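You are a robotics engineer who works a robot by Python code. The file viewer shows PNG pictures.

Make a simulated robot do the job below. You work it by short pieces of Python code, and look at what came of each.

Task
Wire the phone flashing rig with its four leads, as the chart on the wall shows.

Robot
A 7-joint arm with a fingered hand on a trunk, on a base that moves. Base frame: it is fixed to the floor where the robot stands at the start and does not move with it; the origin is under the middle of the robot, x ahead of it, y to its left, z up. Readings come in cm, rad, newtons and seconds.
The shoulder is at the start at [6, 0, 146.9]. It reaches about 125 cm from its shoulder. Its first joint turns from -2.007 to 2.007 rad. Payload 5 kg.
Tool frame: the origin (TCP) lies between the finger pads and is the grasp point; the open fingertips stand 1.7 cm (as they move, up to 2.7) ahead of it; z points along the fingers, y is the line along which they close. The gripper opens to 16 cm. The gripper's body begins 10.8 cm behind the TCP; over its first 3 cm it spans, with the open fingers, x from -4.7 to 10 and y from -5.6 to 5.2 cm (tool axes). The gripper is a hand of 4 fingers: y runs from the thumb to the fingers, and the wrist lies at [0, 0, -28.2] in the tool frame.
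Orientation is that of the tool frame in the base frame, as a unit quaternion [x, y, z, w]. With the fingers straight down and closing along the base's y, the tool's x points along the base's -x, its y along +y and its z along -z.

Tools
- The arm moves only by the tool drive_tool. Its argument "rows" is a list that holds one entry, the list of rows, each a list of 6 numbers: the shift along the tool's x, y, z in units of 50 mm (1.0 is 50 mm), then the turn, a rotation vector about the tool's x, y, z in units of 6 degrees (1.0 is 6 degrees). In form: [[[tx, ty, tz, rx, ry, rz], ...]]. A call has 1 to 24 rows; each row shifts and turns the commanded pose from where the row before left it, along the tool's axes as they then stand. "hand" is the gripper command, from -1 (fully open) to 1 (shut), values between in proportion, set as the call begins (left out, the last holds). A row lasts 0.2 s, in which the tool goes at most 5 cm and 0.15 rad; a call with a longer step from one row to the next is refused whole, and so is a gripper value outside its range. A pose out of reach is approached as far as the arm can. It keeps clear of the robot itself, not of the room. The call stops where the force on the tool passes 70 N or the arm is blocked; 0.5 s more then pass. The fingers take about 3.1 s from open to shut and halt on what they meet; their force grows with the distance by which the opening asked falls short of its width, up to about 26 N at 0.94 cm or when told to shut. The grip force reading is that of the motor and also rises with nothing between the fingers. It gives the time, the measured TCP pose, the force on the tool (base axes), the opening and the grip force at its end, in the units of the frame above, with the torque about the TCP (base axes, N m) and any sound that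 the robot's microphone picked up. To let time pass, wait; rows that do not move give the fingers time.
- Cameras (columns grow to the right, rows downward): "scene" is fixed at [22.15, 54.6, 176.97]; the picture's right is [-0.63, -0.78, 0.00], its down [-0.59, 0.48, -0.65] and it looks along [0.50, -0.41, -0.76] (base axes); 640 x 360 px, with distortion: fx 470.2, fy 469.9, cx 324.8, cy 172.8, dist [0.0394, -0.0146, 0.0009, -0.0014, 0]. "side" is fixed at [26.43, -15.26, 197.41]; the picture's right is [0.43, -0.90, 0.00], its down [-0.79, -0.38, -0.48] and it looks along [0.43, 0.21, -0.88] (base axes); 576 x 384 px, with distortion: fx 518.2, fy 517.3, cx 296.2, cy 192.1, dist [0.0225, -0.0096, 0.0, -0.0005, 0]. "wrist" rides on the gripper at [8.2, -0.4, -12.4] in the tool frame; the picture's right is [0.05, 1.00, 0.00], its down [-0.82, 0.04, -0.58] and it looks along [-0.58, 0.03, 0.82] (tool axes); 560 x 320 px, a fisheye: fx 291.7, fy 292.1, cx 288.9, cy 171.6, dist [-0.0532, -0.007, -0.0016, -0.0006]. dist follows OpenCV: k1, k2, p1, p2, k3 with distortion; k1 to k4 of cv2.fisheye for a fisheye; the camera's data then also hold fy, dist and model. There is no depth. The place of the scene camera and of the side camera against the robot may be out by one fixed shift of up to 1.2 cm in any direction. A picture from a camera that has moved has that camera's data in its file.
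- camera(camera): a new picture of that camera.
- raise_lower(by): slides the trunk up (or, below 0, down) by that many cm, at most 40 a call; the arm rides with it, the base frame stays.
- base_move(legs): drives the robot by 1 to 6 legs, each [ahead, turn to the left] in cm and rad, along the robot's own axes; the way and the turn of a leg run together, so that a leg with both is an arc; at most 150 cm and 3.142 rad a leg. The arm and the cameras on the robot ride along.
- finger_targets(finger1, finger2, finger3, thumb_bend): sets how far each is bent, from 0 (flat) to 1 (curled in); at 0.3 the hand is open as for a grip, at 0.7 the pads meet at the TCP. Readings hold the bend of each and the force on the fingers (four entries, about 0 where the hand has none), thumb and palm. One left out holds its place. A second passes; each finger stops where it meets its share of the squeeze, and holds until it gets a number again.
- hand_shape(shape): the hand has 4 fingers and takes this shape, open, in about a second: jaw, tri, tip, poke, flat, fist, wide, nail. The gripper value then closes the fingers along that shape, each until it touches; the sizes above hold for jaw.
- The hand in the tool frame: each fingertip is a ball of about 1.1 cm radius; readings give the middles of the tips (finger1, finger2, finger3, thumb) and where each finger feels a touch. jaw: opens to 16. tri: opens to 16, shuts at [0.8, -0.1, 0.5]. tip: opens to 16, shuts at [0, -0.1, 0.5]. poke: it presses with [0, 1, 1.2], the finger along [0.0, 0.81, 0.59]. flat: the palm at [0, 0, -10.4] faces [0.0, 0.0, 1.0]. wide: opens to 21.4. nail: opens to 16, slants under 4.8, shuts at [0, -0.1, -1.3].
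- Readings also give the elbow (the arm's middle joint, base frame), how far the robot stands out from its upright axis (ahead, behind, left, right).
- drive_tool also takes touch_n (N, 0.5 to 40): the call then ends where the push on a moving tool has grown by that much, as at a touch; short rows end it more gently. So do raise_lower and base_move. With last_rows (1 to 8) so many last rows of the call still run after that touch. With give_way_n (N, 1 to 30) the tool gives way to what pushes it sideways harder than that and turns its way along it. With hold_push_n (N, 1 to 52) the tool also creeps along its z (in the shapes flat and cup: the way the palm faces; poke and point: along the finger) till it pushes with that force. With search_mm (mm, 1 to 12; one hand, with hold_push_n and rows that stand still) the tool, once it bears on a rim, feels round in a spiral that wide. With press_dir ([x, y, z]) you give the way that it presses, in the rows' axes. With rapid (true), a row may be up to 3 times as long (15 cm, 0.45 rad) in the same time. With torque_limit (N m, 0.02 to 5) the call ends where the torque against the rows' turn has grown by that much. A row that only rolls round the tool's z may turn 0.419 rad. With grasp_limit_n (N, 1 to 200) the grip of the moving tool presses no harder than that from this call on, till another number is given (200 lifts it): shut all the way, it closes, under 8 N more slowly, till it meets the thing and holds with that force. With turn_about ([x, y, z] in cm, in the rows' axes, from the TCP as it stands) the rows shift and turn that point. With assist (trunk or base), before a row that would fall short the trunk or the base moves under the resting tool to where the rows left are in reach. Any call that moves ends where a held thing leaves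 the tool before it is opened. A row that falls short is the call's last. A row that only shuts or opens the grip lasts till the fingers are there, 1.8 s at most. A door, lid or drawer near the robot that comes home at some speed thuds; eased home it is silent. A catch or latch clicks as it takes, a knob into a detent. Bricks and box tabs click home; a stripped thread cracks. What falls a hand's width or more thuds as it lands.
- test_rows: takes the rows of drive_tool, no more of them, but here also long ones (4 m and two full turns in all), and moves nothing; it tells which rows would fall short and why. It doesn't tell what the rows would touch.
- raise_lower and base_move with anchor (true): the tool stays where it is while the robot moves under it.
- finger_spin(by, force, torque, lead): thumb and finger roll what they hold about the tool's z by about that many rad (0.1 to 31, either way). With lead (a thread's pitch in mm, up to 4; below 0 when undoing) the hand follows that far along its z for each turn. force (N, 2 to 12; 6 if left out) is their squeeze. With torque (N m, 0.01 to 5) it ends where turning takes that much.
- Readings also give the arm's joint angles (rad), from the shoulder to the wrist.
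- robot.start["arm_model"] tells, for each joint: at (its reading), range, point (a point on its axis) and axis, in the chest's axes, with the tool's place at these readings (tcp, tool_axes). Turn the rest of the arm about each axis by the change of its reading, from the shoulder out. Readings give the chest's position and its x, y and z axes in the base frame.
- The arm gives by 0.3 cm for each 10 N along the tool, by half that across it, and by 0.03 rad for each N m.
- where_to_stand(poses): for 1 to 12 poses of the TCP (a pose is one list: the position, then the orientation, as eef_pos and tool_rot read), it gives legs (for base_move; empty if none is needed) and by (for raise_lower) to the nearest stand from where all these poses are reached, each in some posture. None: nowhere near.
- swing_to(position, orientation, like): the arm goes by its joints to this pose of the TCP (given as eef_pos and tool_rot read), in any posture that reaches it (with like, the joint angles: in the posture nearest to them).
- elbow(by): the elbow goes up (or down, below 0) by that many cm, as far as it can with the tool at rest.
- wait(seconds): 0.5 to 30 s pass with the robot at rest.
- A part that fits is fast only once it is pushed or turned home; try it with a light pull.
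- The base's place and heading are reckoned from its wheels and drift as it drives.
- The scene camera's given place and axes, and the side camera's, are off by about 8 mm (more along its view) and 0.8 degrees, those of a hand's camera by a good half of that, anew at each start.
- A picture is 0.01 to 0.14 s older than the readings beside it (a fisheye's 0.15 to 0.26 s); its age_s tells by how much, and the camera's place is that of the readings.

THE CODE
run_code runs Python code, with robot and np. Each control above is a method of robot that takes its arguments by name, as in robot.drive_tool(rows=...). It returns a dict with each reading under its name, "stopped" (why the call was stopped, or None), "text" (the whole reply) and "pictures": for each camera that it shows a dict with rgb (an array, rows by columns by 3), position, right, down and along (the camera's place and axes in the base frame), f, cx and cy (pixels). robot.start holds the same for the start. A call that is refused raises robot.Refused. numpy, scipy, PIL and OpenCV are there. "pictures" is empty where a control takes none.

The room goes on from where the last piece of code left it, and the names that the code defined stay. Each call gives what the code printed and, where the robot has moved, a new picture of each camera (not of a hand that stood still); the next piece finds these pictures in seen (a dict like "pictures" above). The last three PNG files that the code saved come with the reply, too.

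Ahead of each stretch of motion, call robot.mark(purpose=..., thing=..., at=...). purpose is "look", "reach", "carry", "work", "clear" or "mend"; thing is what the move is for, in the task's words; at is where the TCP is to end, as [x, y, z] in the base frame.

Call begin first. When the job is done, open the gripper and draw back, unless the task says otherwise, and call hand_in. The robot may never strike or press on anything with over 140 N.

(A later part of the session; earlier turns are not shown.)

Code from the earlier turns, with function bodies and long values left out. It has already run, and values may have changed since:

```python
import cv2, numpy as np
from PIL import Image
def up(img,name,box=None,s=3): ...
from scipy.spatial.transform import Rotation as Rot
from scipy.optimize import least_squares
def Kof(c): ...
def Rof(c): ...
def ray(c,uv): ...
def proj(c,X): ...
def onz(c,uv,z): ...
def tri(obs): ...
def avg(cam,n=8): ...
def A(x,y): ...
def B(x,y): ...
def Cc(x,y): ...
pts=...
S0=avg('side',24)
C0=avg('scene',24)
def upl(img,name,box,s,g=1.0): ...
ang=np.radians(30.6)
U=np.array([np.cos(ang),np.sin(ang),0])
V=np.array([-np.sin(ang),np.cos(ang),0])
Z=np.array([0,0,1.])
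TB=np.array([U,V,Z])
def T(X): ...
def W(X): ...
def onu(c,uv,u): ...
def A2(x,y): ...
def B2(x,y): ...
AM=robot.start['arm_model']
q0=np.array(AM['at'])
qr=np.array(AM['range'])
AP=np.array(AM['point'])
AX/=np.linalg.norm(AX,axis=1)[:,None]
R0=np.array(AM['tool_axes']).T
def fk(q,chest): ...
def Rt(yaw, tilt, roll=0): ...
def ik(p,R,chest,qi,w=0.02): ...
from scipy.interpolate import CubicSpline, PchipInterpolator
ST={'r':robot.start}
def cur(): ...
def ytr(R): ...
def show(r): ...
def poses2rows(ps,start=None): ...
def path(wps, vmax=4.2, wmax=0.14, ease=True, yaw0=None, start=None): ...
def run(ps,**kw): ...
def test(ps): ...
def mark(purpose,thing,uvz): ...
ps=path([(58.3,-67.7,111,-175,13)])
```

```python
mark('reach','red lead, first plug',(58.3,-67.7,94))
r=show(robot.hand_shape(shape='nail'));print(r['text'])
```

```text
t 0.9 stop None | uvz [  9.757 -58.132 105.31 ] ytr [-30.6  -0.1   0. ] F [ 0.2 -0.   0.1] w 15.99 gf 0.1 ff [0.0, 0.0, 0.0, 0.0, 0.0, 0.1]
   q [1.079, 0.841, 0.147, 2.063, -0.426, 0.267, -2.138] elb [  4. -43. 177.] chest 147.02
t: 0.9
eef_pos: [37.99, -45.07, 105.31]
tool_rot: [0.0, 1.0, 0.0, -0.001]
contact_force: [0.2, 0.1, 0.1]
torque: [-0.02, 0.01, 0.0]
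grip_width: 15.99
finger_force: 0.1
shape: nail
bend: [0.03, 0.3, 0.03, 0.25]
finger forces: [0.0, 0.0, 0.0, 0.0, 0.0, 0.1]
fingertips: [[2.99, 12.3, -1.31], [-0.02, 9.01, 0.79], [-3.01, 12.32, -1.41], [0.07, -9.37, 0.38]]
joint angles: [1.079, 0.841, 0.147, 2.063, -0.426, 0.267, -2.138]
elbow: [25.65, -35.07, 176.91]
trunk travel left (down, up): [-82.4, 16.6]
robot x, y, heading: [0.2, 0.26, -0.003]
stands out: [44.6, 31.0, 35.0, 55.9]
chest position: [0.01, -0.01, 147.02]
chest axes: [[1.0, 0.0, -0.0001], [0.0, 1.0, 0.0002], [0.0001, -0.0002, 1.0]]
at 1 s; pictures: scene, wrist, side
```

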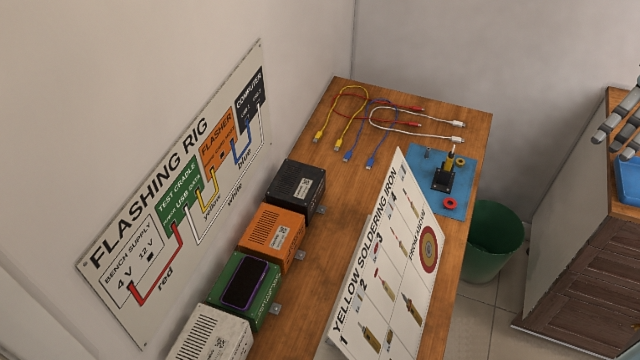

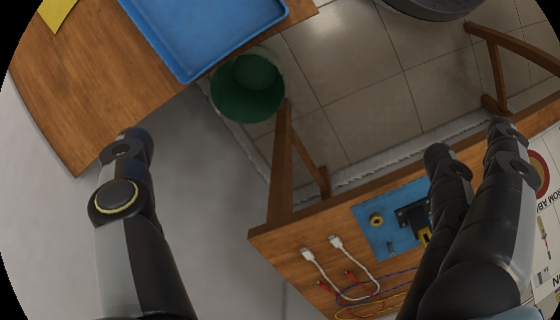

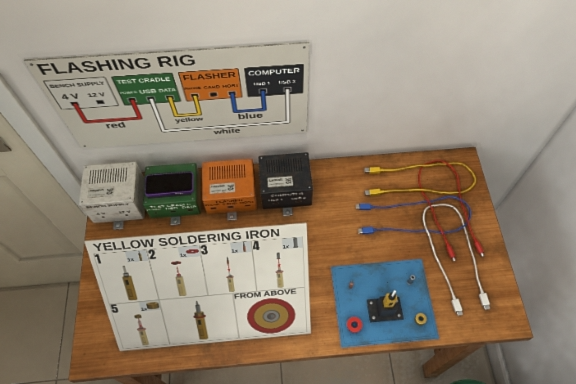

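```python
def hv(w): return float(1-2*w/16.)
r=run(path([(58.3,-67.7,110,-175,8)]),hand=hv(2.6));print(r['fingertips'],r['bend'])
r=show(robot.raise_lower(by=-17));print(r['fingertips'],r['bend'])
```

```text
t 5.3 stop None | uvz [ 58.308 -67.443 110.23 ] ytr [-175.2    7.8    0.3] F [ 0.3 -0.1 -0.7] w 2.62 gf 0.1 ff [0.0, 0.1, 0.0, 0.1, 0.0, 0.0]
   q [0.026, 1.222, -0.579, 1.11, 0.511, 1.028, 0.38] elb [ 45. -31. 161.] chest 147.03
   > joints allow a turn about the tool's z of: [2.793, -4.014]
[[2.98, 12.39, -1.3], [0.0, 2.3, -1.23], [-2.98, 12.32, -1.34], [0.06, -2.59, -1.4]] [0.02, 0.69, 0.02, 0.54]
t 7.9 stop None | uvz [ 58.298 -67.461  93.25 ] ytr [-174.9    7.8    0.4] F [ 1.3 -0.6  0. ] w 2.62 gf 0.1 ff [0.0, 0.0, 0.0, 0.0, 0.1, 0.1]
   q [0.023, 1.222, -0.588, 1.11, 0.52, 1.031, 0.372] elb [ 45. -31. 144.] chest 129.95
[[2.98, 12.39, -1.3], [0.0, 2.3, -1.23], [-2.98, 12.32, -1.34], [0.06, -2.59, -1.4]] [0.02, 0.69, 0.02, 0.54]
at 8 s; pictures: scene, wrist, side
```

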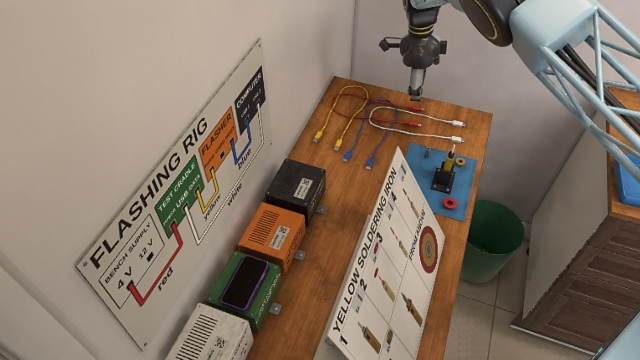

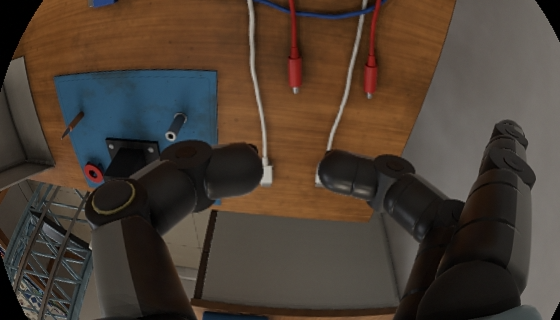

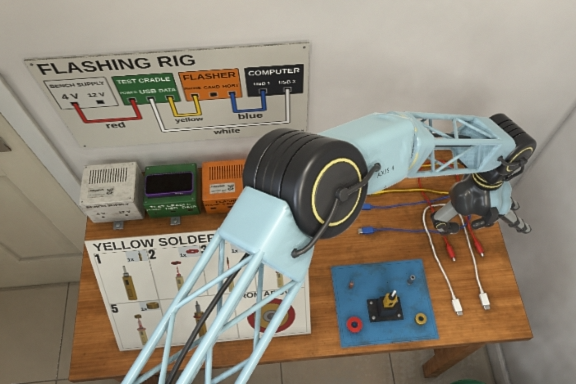

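```python
W1=avg('wrist',6);S1=avg('side',6);C1=avg('scene',6)
upl(W1['rgb'],'a.png',(0,0,560,320),2.5,0.7)
upl(S1['rgb'],'b.png',(410,130,560,270),8,0.7)
upl(C1['rgb'],'c.png',(360,0,480,135),8,0.7)
```

```text
at 8 s; pictures: a.png, b.png, c.png
```

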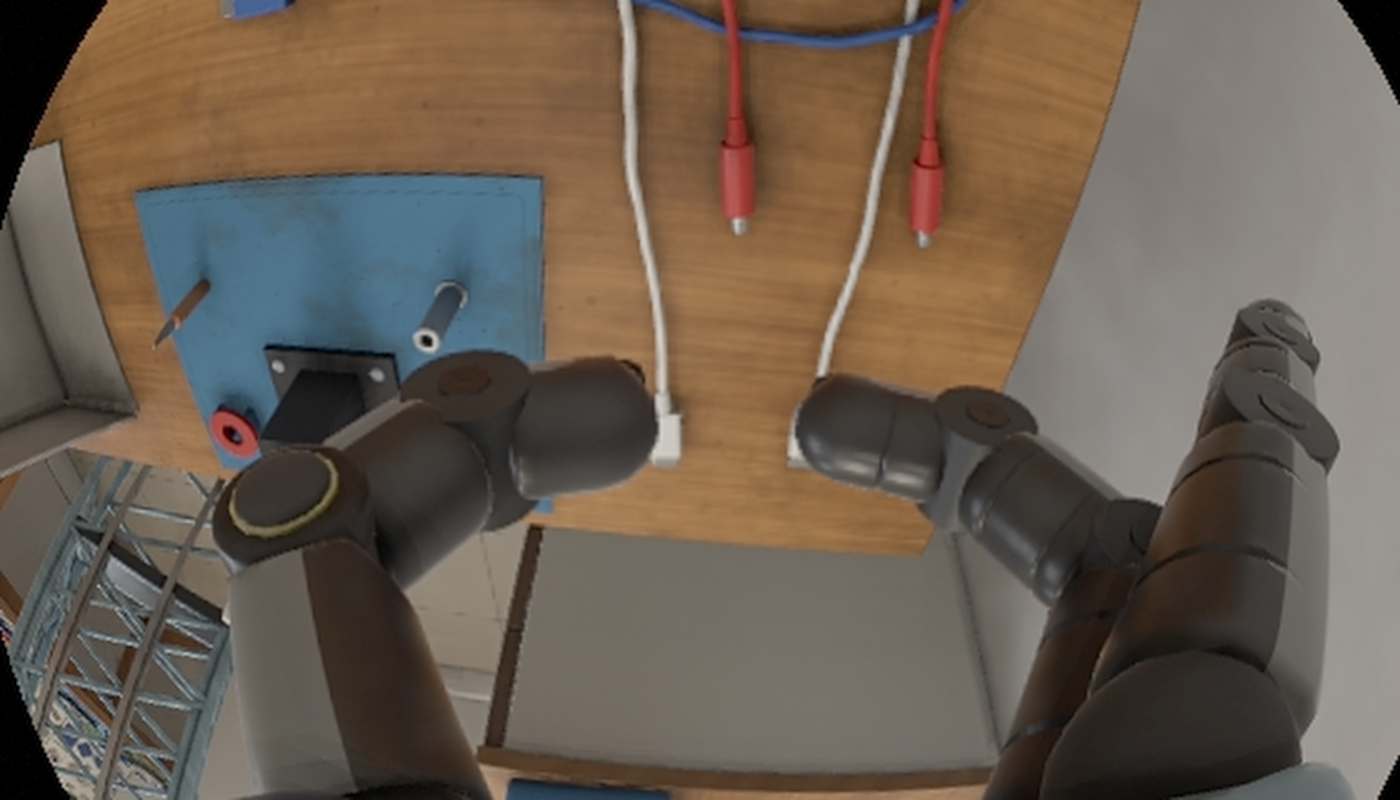

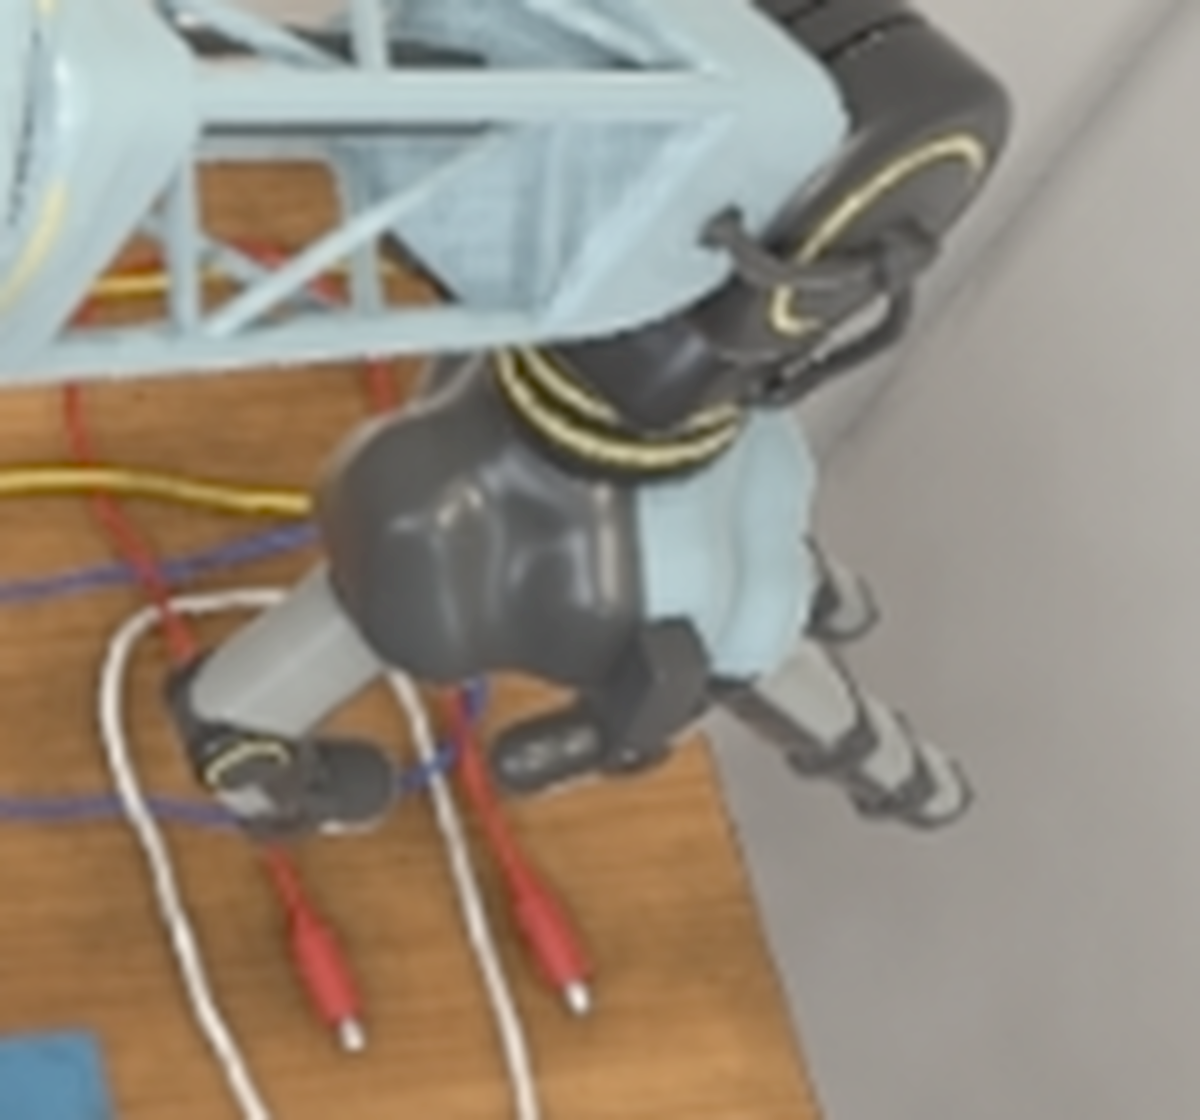

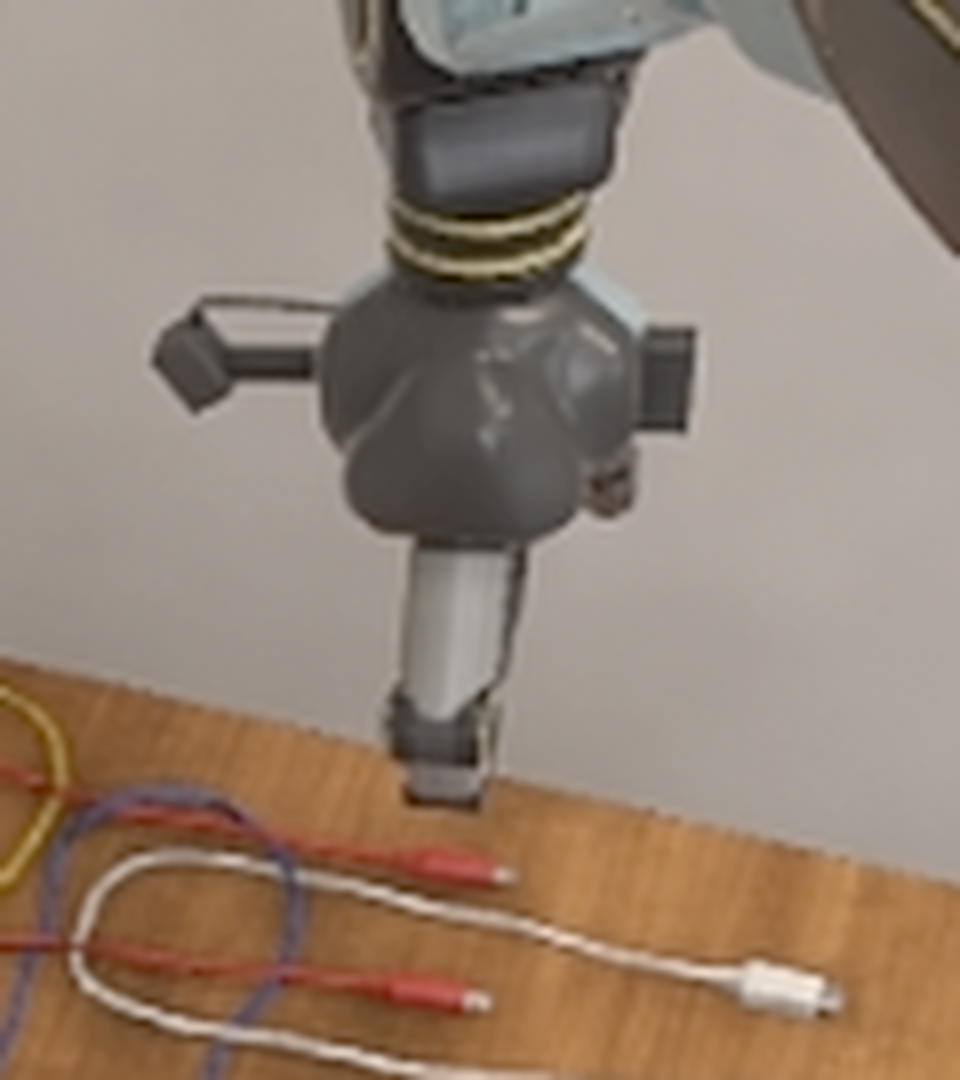

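```python
r=show(robot.finger_targets(finger2=0.635,finger3=1.0,thumb_bend=0.635));print(r['text'])
W2=avg('wrist',6);S2=avg('side',6);C2=avg('scene',6)
upl(W2['rgb'],'a.png',(0,0,560,320),2.5,0.7)
upl(S2['rgb'],'b.png',(410,130,560,270),8,0.7)
upl(C2['rgb'],'c.png',(360,0,480,135),8,0.7)
```

```text
t 9.2 stop None | uvz [ 58.29  -67.456  93.24 ] ytr [-175.     7.8    0.4] F [ 0.  -0.1  0.2] w 12.83 gf 0.1 ff [0.1, 0.0, 0.0, 0.1, 0.0, 0.0]
   q [0.023, 1.222, -0.588, 1.11, 0.52, 1.031, 0.372] elb [ 45. -31. 144.] chest 129.94
   > mean force: [0.01, -0.2, -0.01]
t: 9.2
eef_pos: [84.51, -28.39, 93.24]
tool_rot: [0.95, 0.305, -0.064, 0.024]
contact_force: [0.1, -0.1, 0.2]
mean force: [0.01, -0.2, -0.01]
torque: [-0.03, -0.02, 0.01]
grip_width: 12.83
finger_force: 0.1
shape: fingers
bend: [0.02, 0.71, 0.37, 0.64]
finger forces: [0.1, 0.0, 0.0, 0.1, 0.0, 0.0]
fingertips: [[2.98, 12.39, -1.3], [0.0, 1.34, -0.34], [-2.99, 7.3, 1.42], [0.03, -1.7, -0.43]]
joint angles: [0.023, 1.222, -0.588, 1.11, 0.52, 1.031, 0.372]
elbow: [54.07, -3.78, 143.83]
trunk travel left (down, up): [-65.4, 33.6]
robot x, y, heading: [0.2, 0.26, -0.003]
stands out: [96.0, 31.0, 35.0, 38.4]
chest position: [-0.06, 0.01, 129.94]
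chest axes: [[1.0, 0.0, -0.0001], [0.0, 1.0, 0.0], [0.0001, 0.0, 1.0]]
at 9 s; pictures: scene, wrist, side, a.png, b.png, c.png
```

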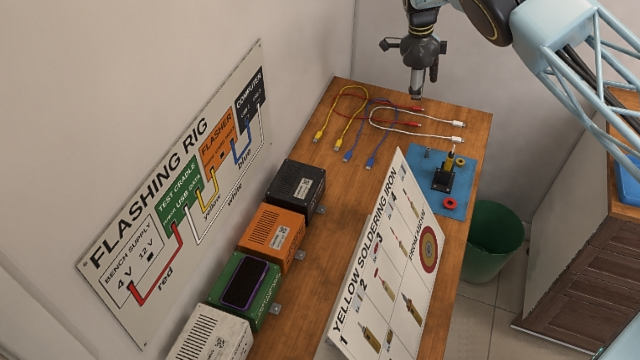

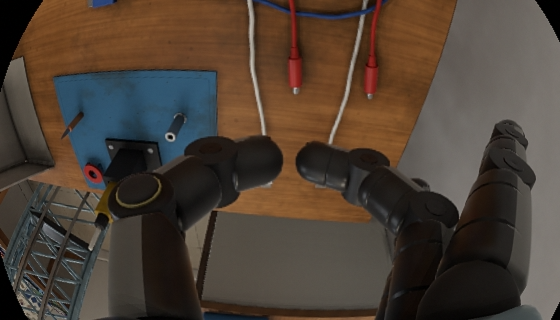

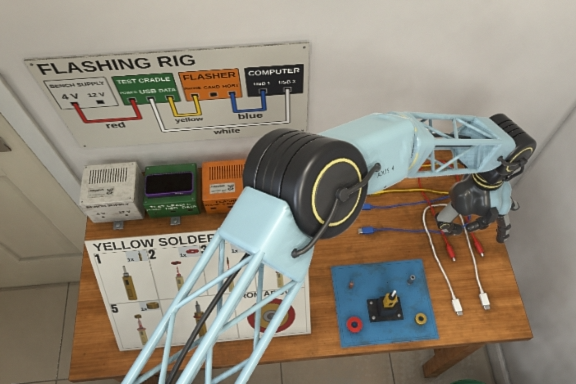

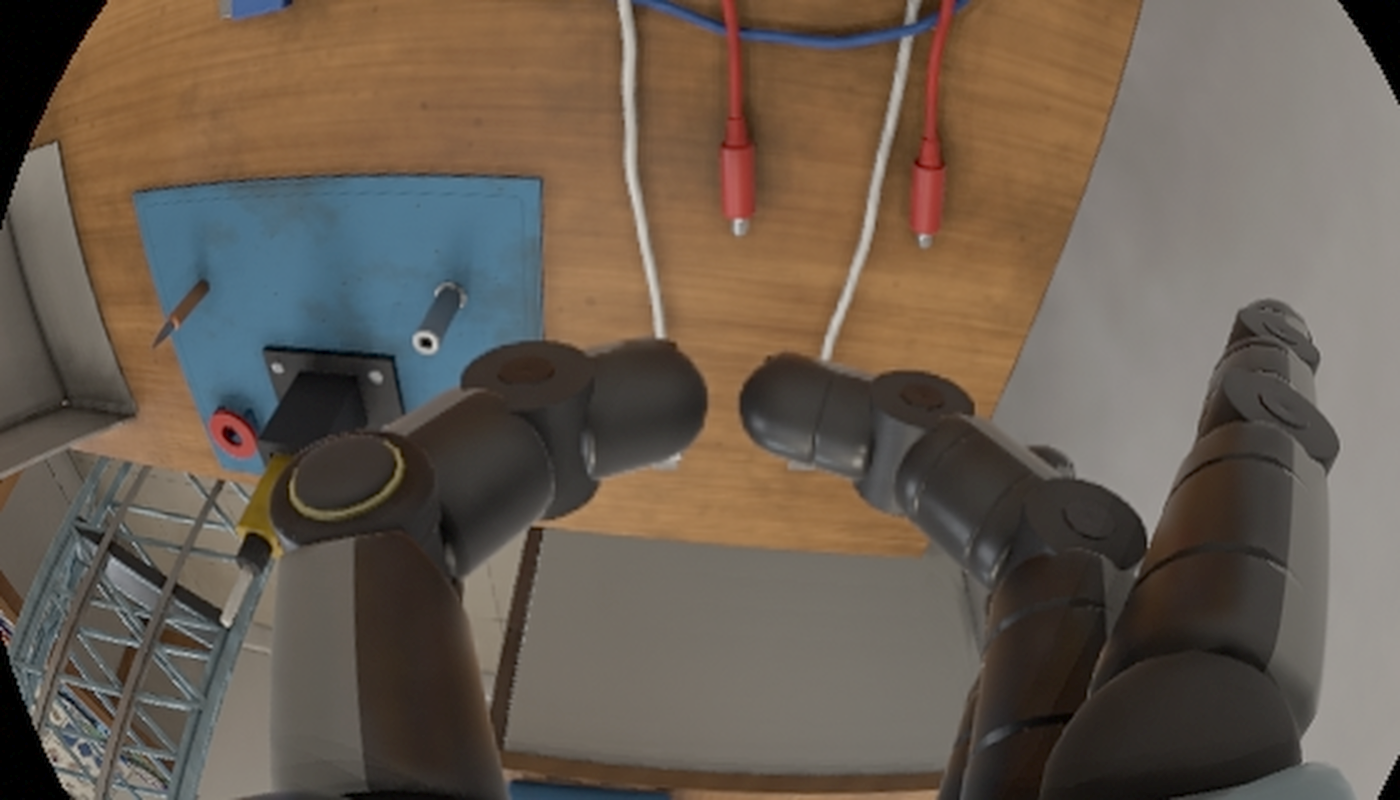

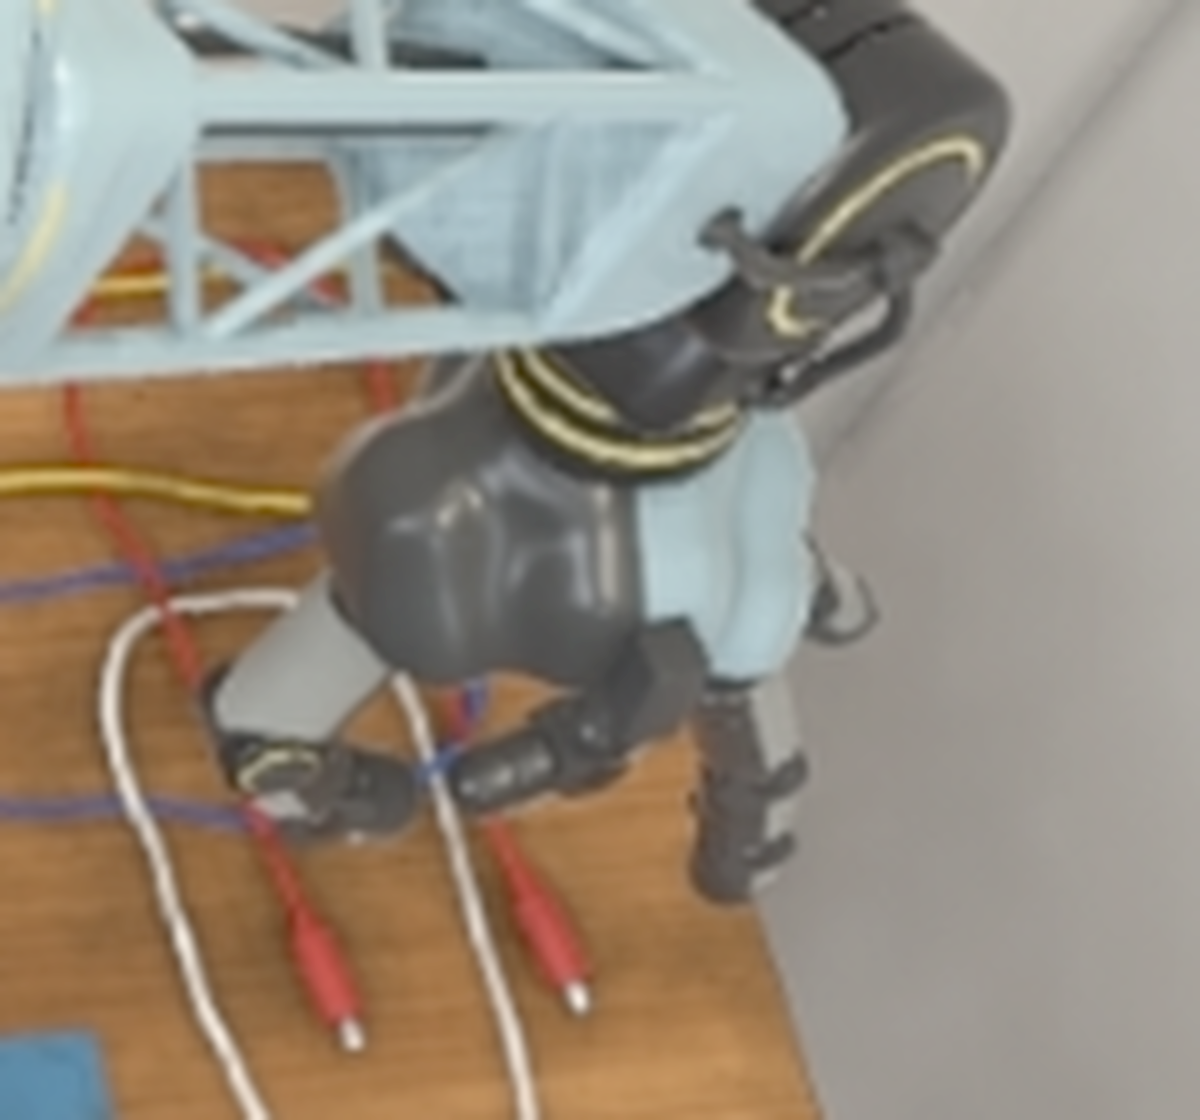

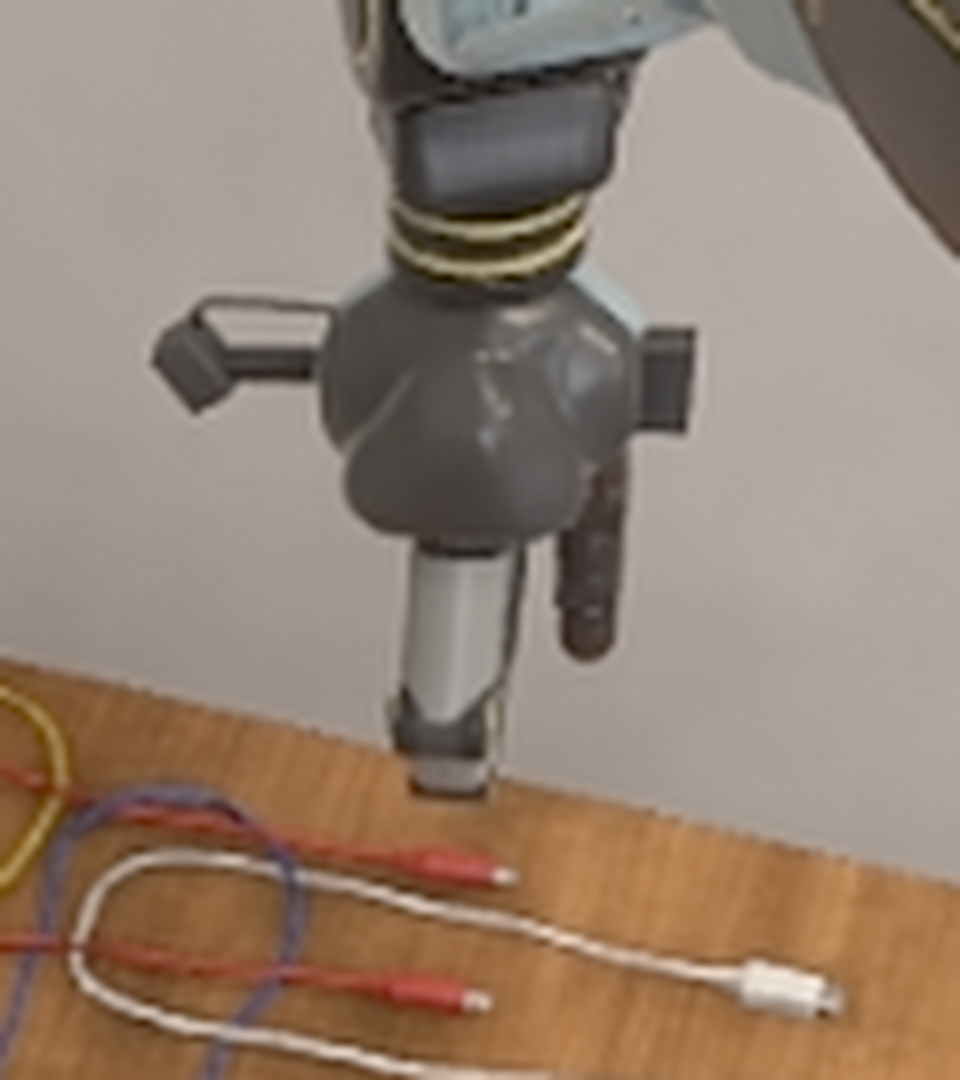

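```python
r=show(robot.wait(seconds=1.0));print(r['bend'],r['fingertips'])
```

```text
t 10.2 stop None | uvz [ 58.29  -67.456  93.23 ] ytr [-175.     7.8    0.4] F [0.3 0.5 0. ] w 13.82 gf 0.1 ff [0.0, 0.0, 0.0, 0.1, 0.0, 0.0]
   q [0.023, 1.222, -0.588, 1.11, 0.52, 1.031, 0.372] elb [ 45. -31. 144.] chest 129.94
   > mean force: [0.05, -0.04, 0.0]
[0.02, 0.63, 0.59, 0.63] [[2.98, 12.39, -1.3], [0.02, 2.63, 0.52], [-3.0, 2.45, 1.76], [0.02, -2.66, 0.37]]
at 10 s; pictures: scene, wrist, side
```

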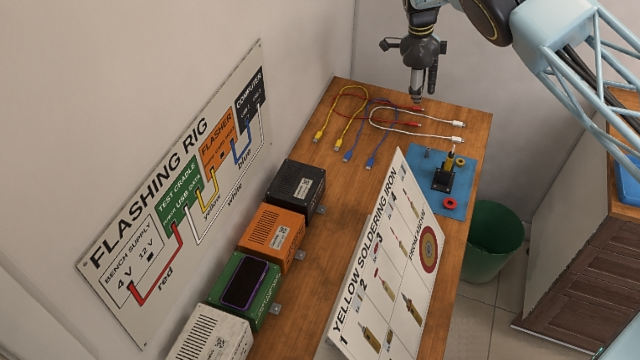

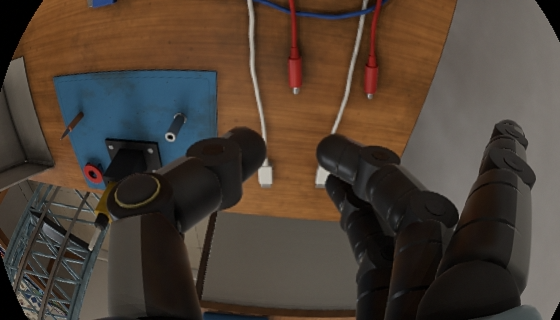

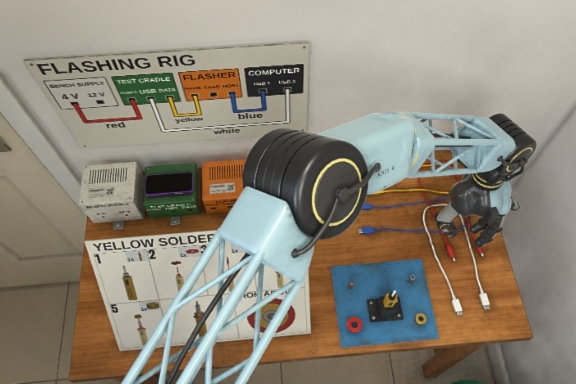

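```python
r=show(robot.wait(seconds=2.0));print(r['bend'],r['fingertips'])
W2=avg('wrist',6);S2=avg('side',6);C2=avg('scene',6)
upl(W2['rgb'],'a.png',(0,0,560,320),2.5,0.7)
upl(S2['rgb'],'b.png',(410,130,560,270),8,0.7)
upl(C2['rgb'],'c.png',(360,0,480,135),8,0.7)
```

```text
t 12.2 stop None | uvz [ 58.29  -67.456  93.23 ] ytr [-174.9    7.8    0.4] F [-0.7  0.3 -0.1] w 13.84 gf 0.1 ff [0.0, 0.0, 0.1, 0.0, 0.0, 0.0]
   q [0.023, 1.222, -0.588, 1.11, 0.52, 1.031, 0.372] elb [ 45. -31. 144.] chest 129.94
   > mean force: [-0.13, 0.17, -0.02]
[0.02, 0.63, 0.8, 0.63] [[2.98, 12.39, -1.3], [0.02, 2.63, 0.52], [-3.04, -1.53, -0.64], [0.02, -2.66, 0.37]]
at 12 s; pictures: scene, wrist, side, a.png, b.png, c.png
```

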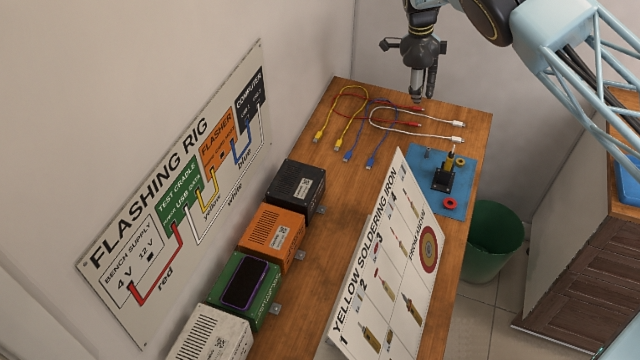

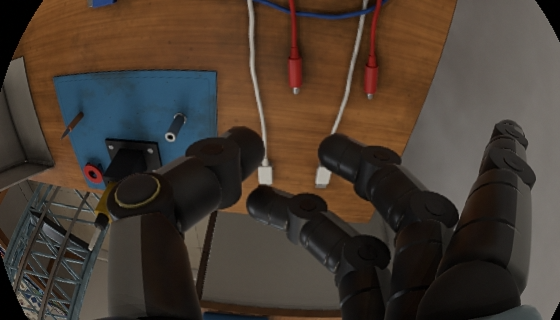

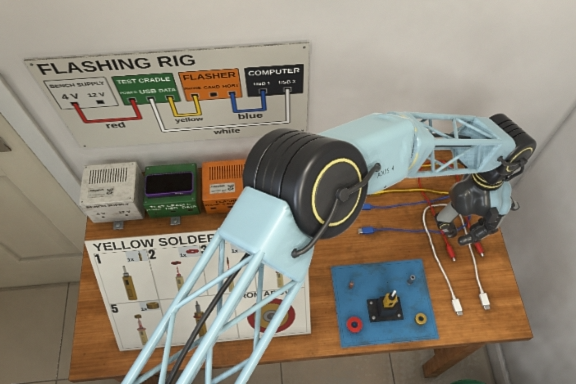

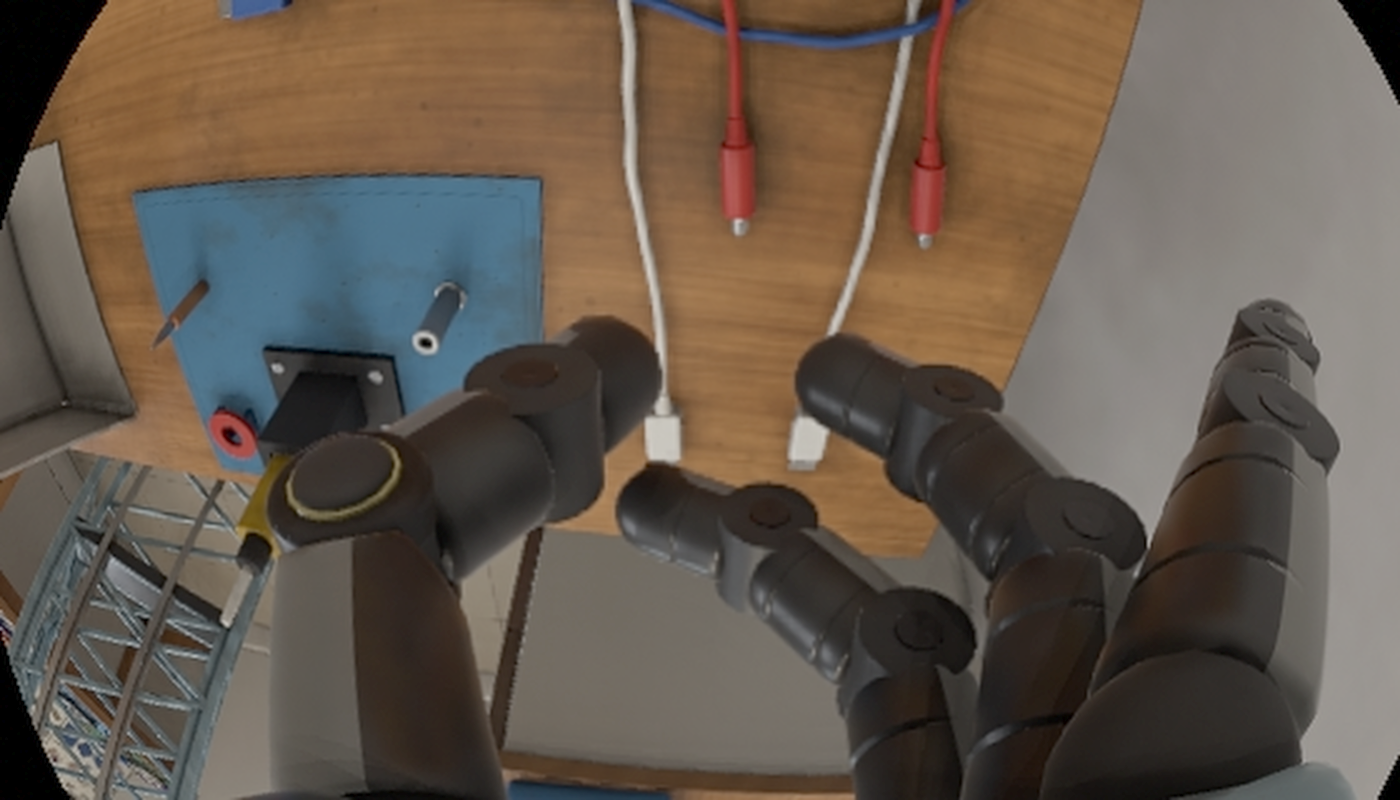

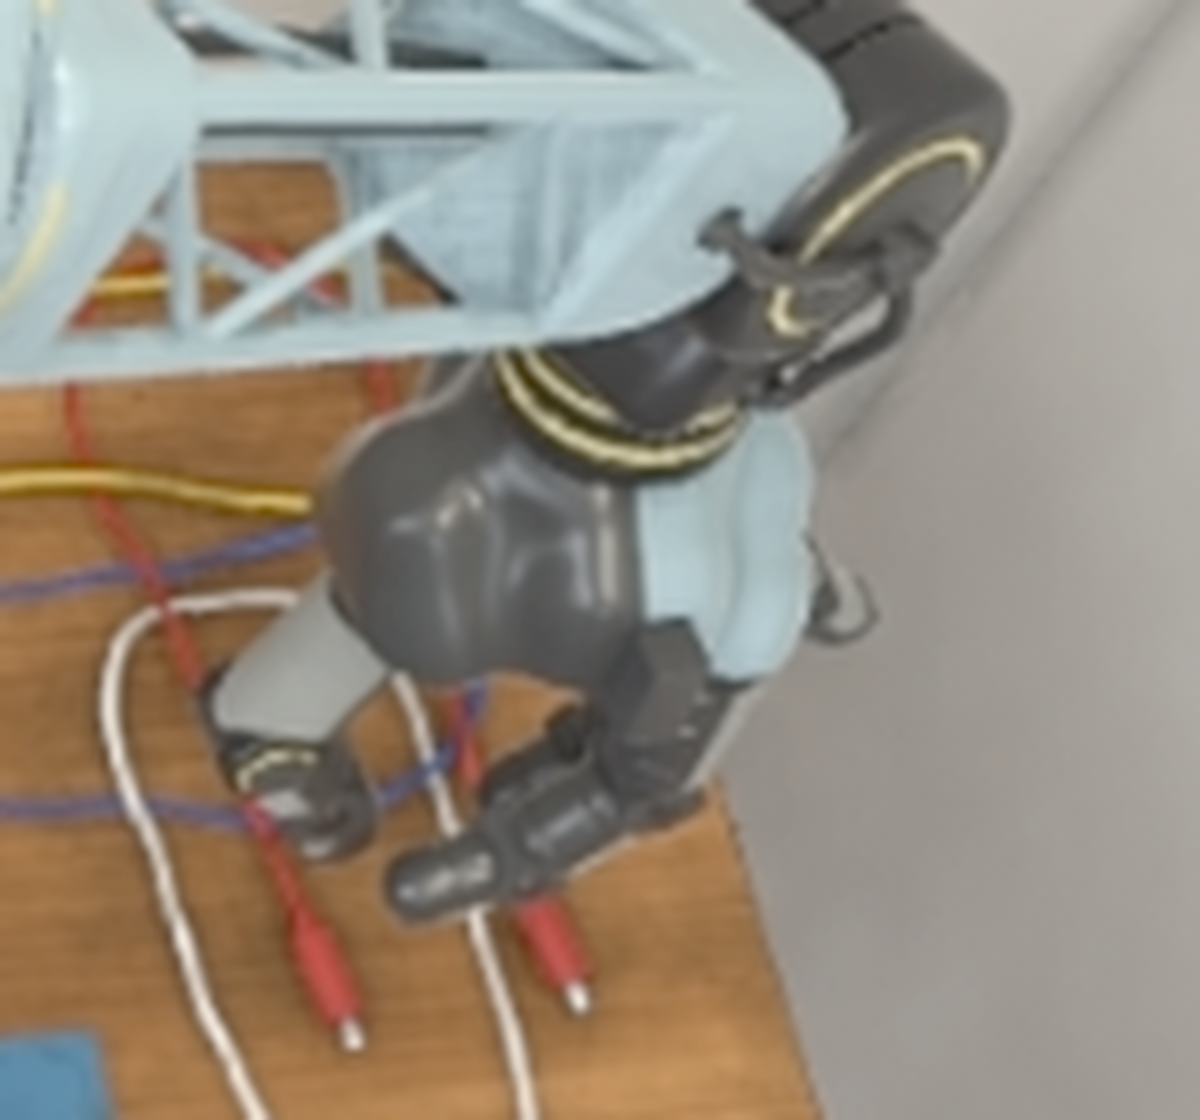

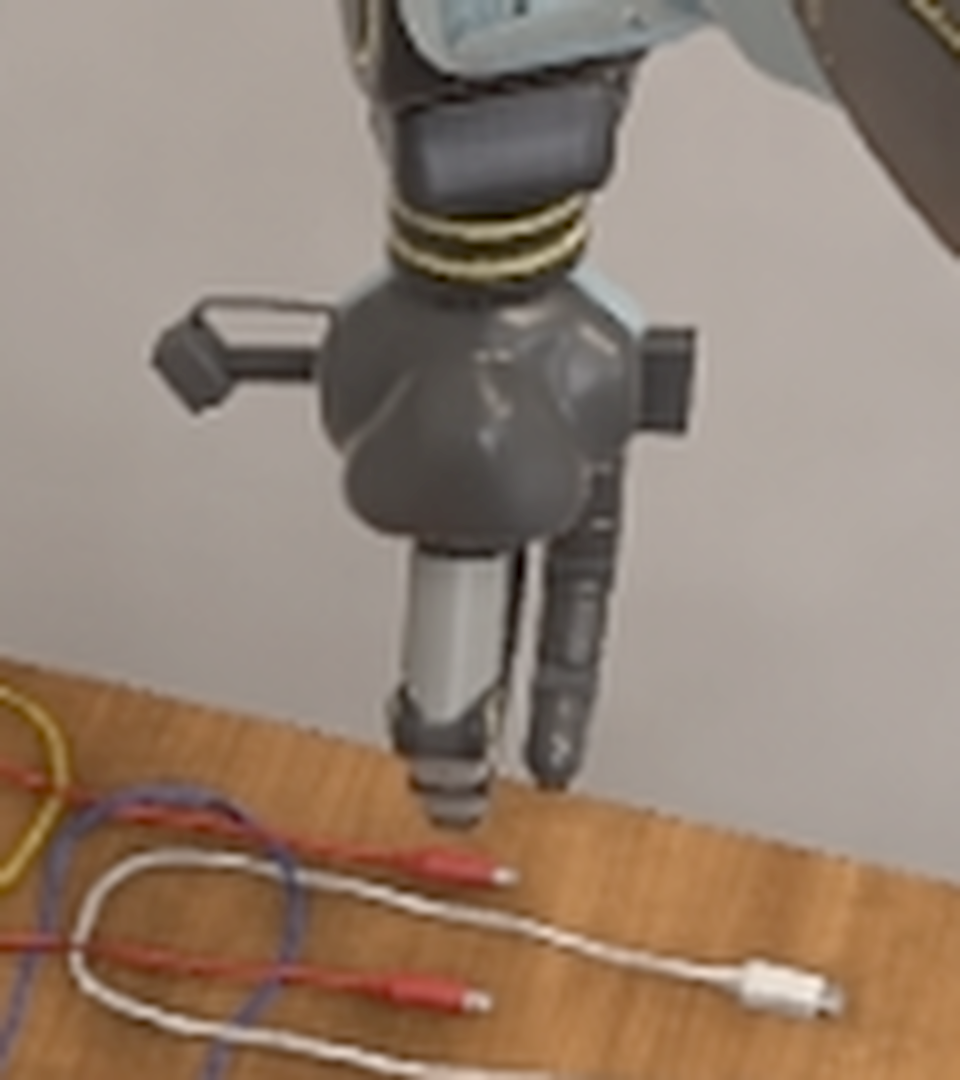

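```python
r=show(robot.wait(seconds=2.5));print(r['bend'],r['fingertips'])
W2=avg('wrist',6);S2=avg('side',6);C2=avg('scene',6)
upl(W2['rgb'],'a.png',(0,0,560,320),2.5,0.7)
upl(S2['rgb'],'b.png',(410,130,560,270),8,0.7)
upl(C2['rgb'],'c.png',(360,0,480,135),8,0.7)
```

```text
t 14.7 stop None | uvz [ 58.29  -67.456  93.23 ] ytr [-174.9    7.8    0.4] F [0.3 0.2 0.2] w 13.86 gf 0.1 ff [0.1, 0.1, 0.0, 0.0, 0.1, 0.0]
   q [0.023, 1.222, -0.588, 1.11, 0.52, 1.031, 0.372] elb [ 45. -31. 144.] chest 129.94
   > mean force: [-0.05, 0.03, -0.1]
[0.02, 0.63, 0.94, 0.63] [[2.98, 12.39, -1.3], [0.02, 2.63, 0.52], [-2.97, -2.79, -3.89], [0.02, -2.66, 0.37]]
at 15 s; pictures: scene, wrist, side, a.png, b.png, c.png
```

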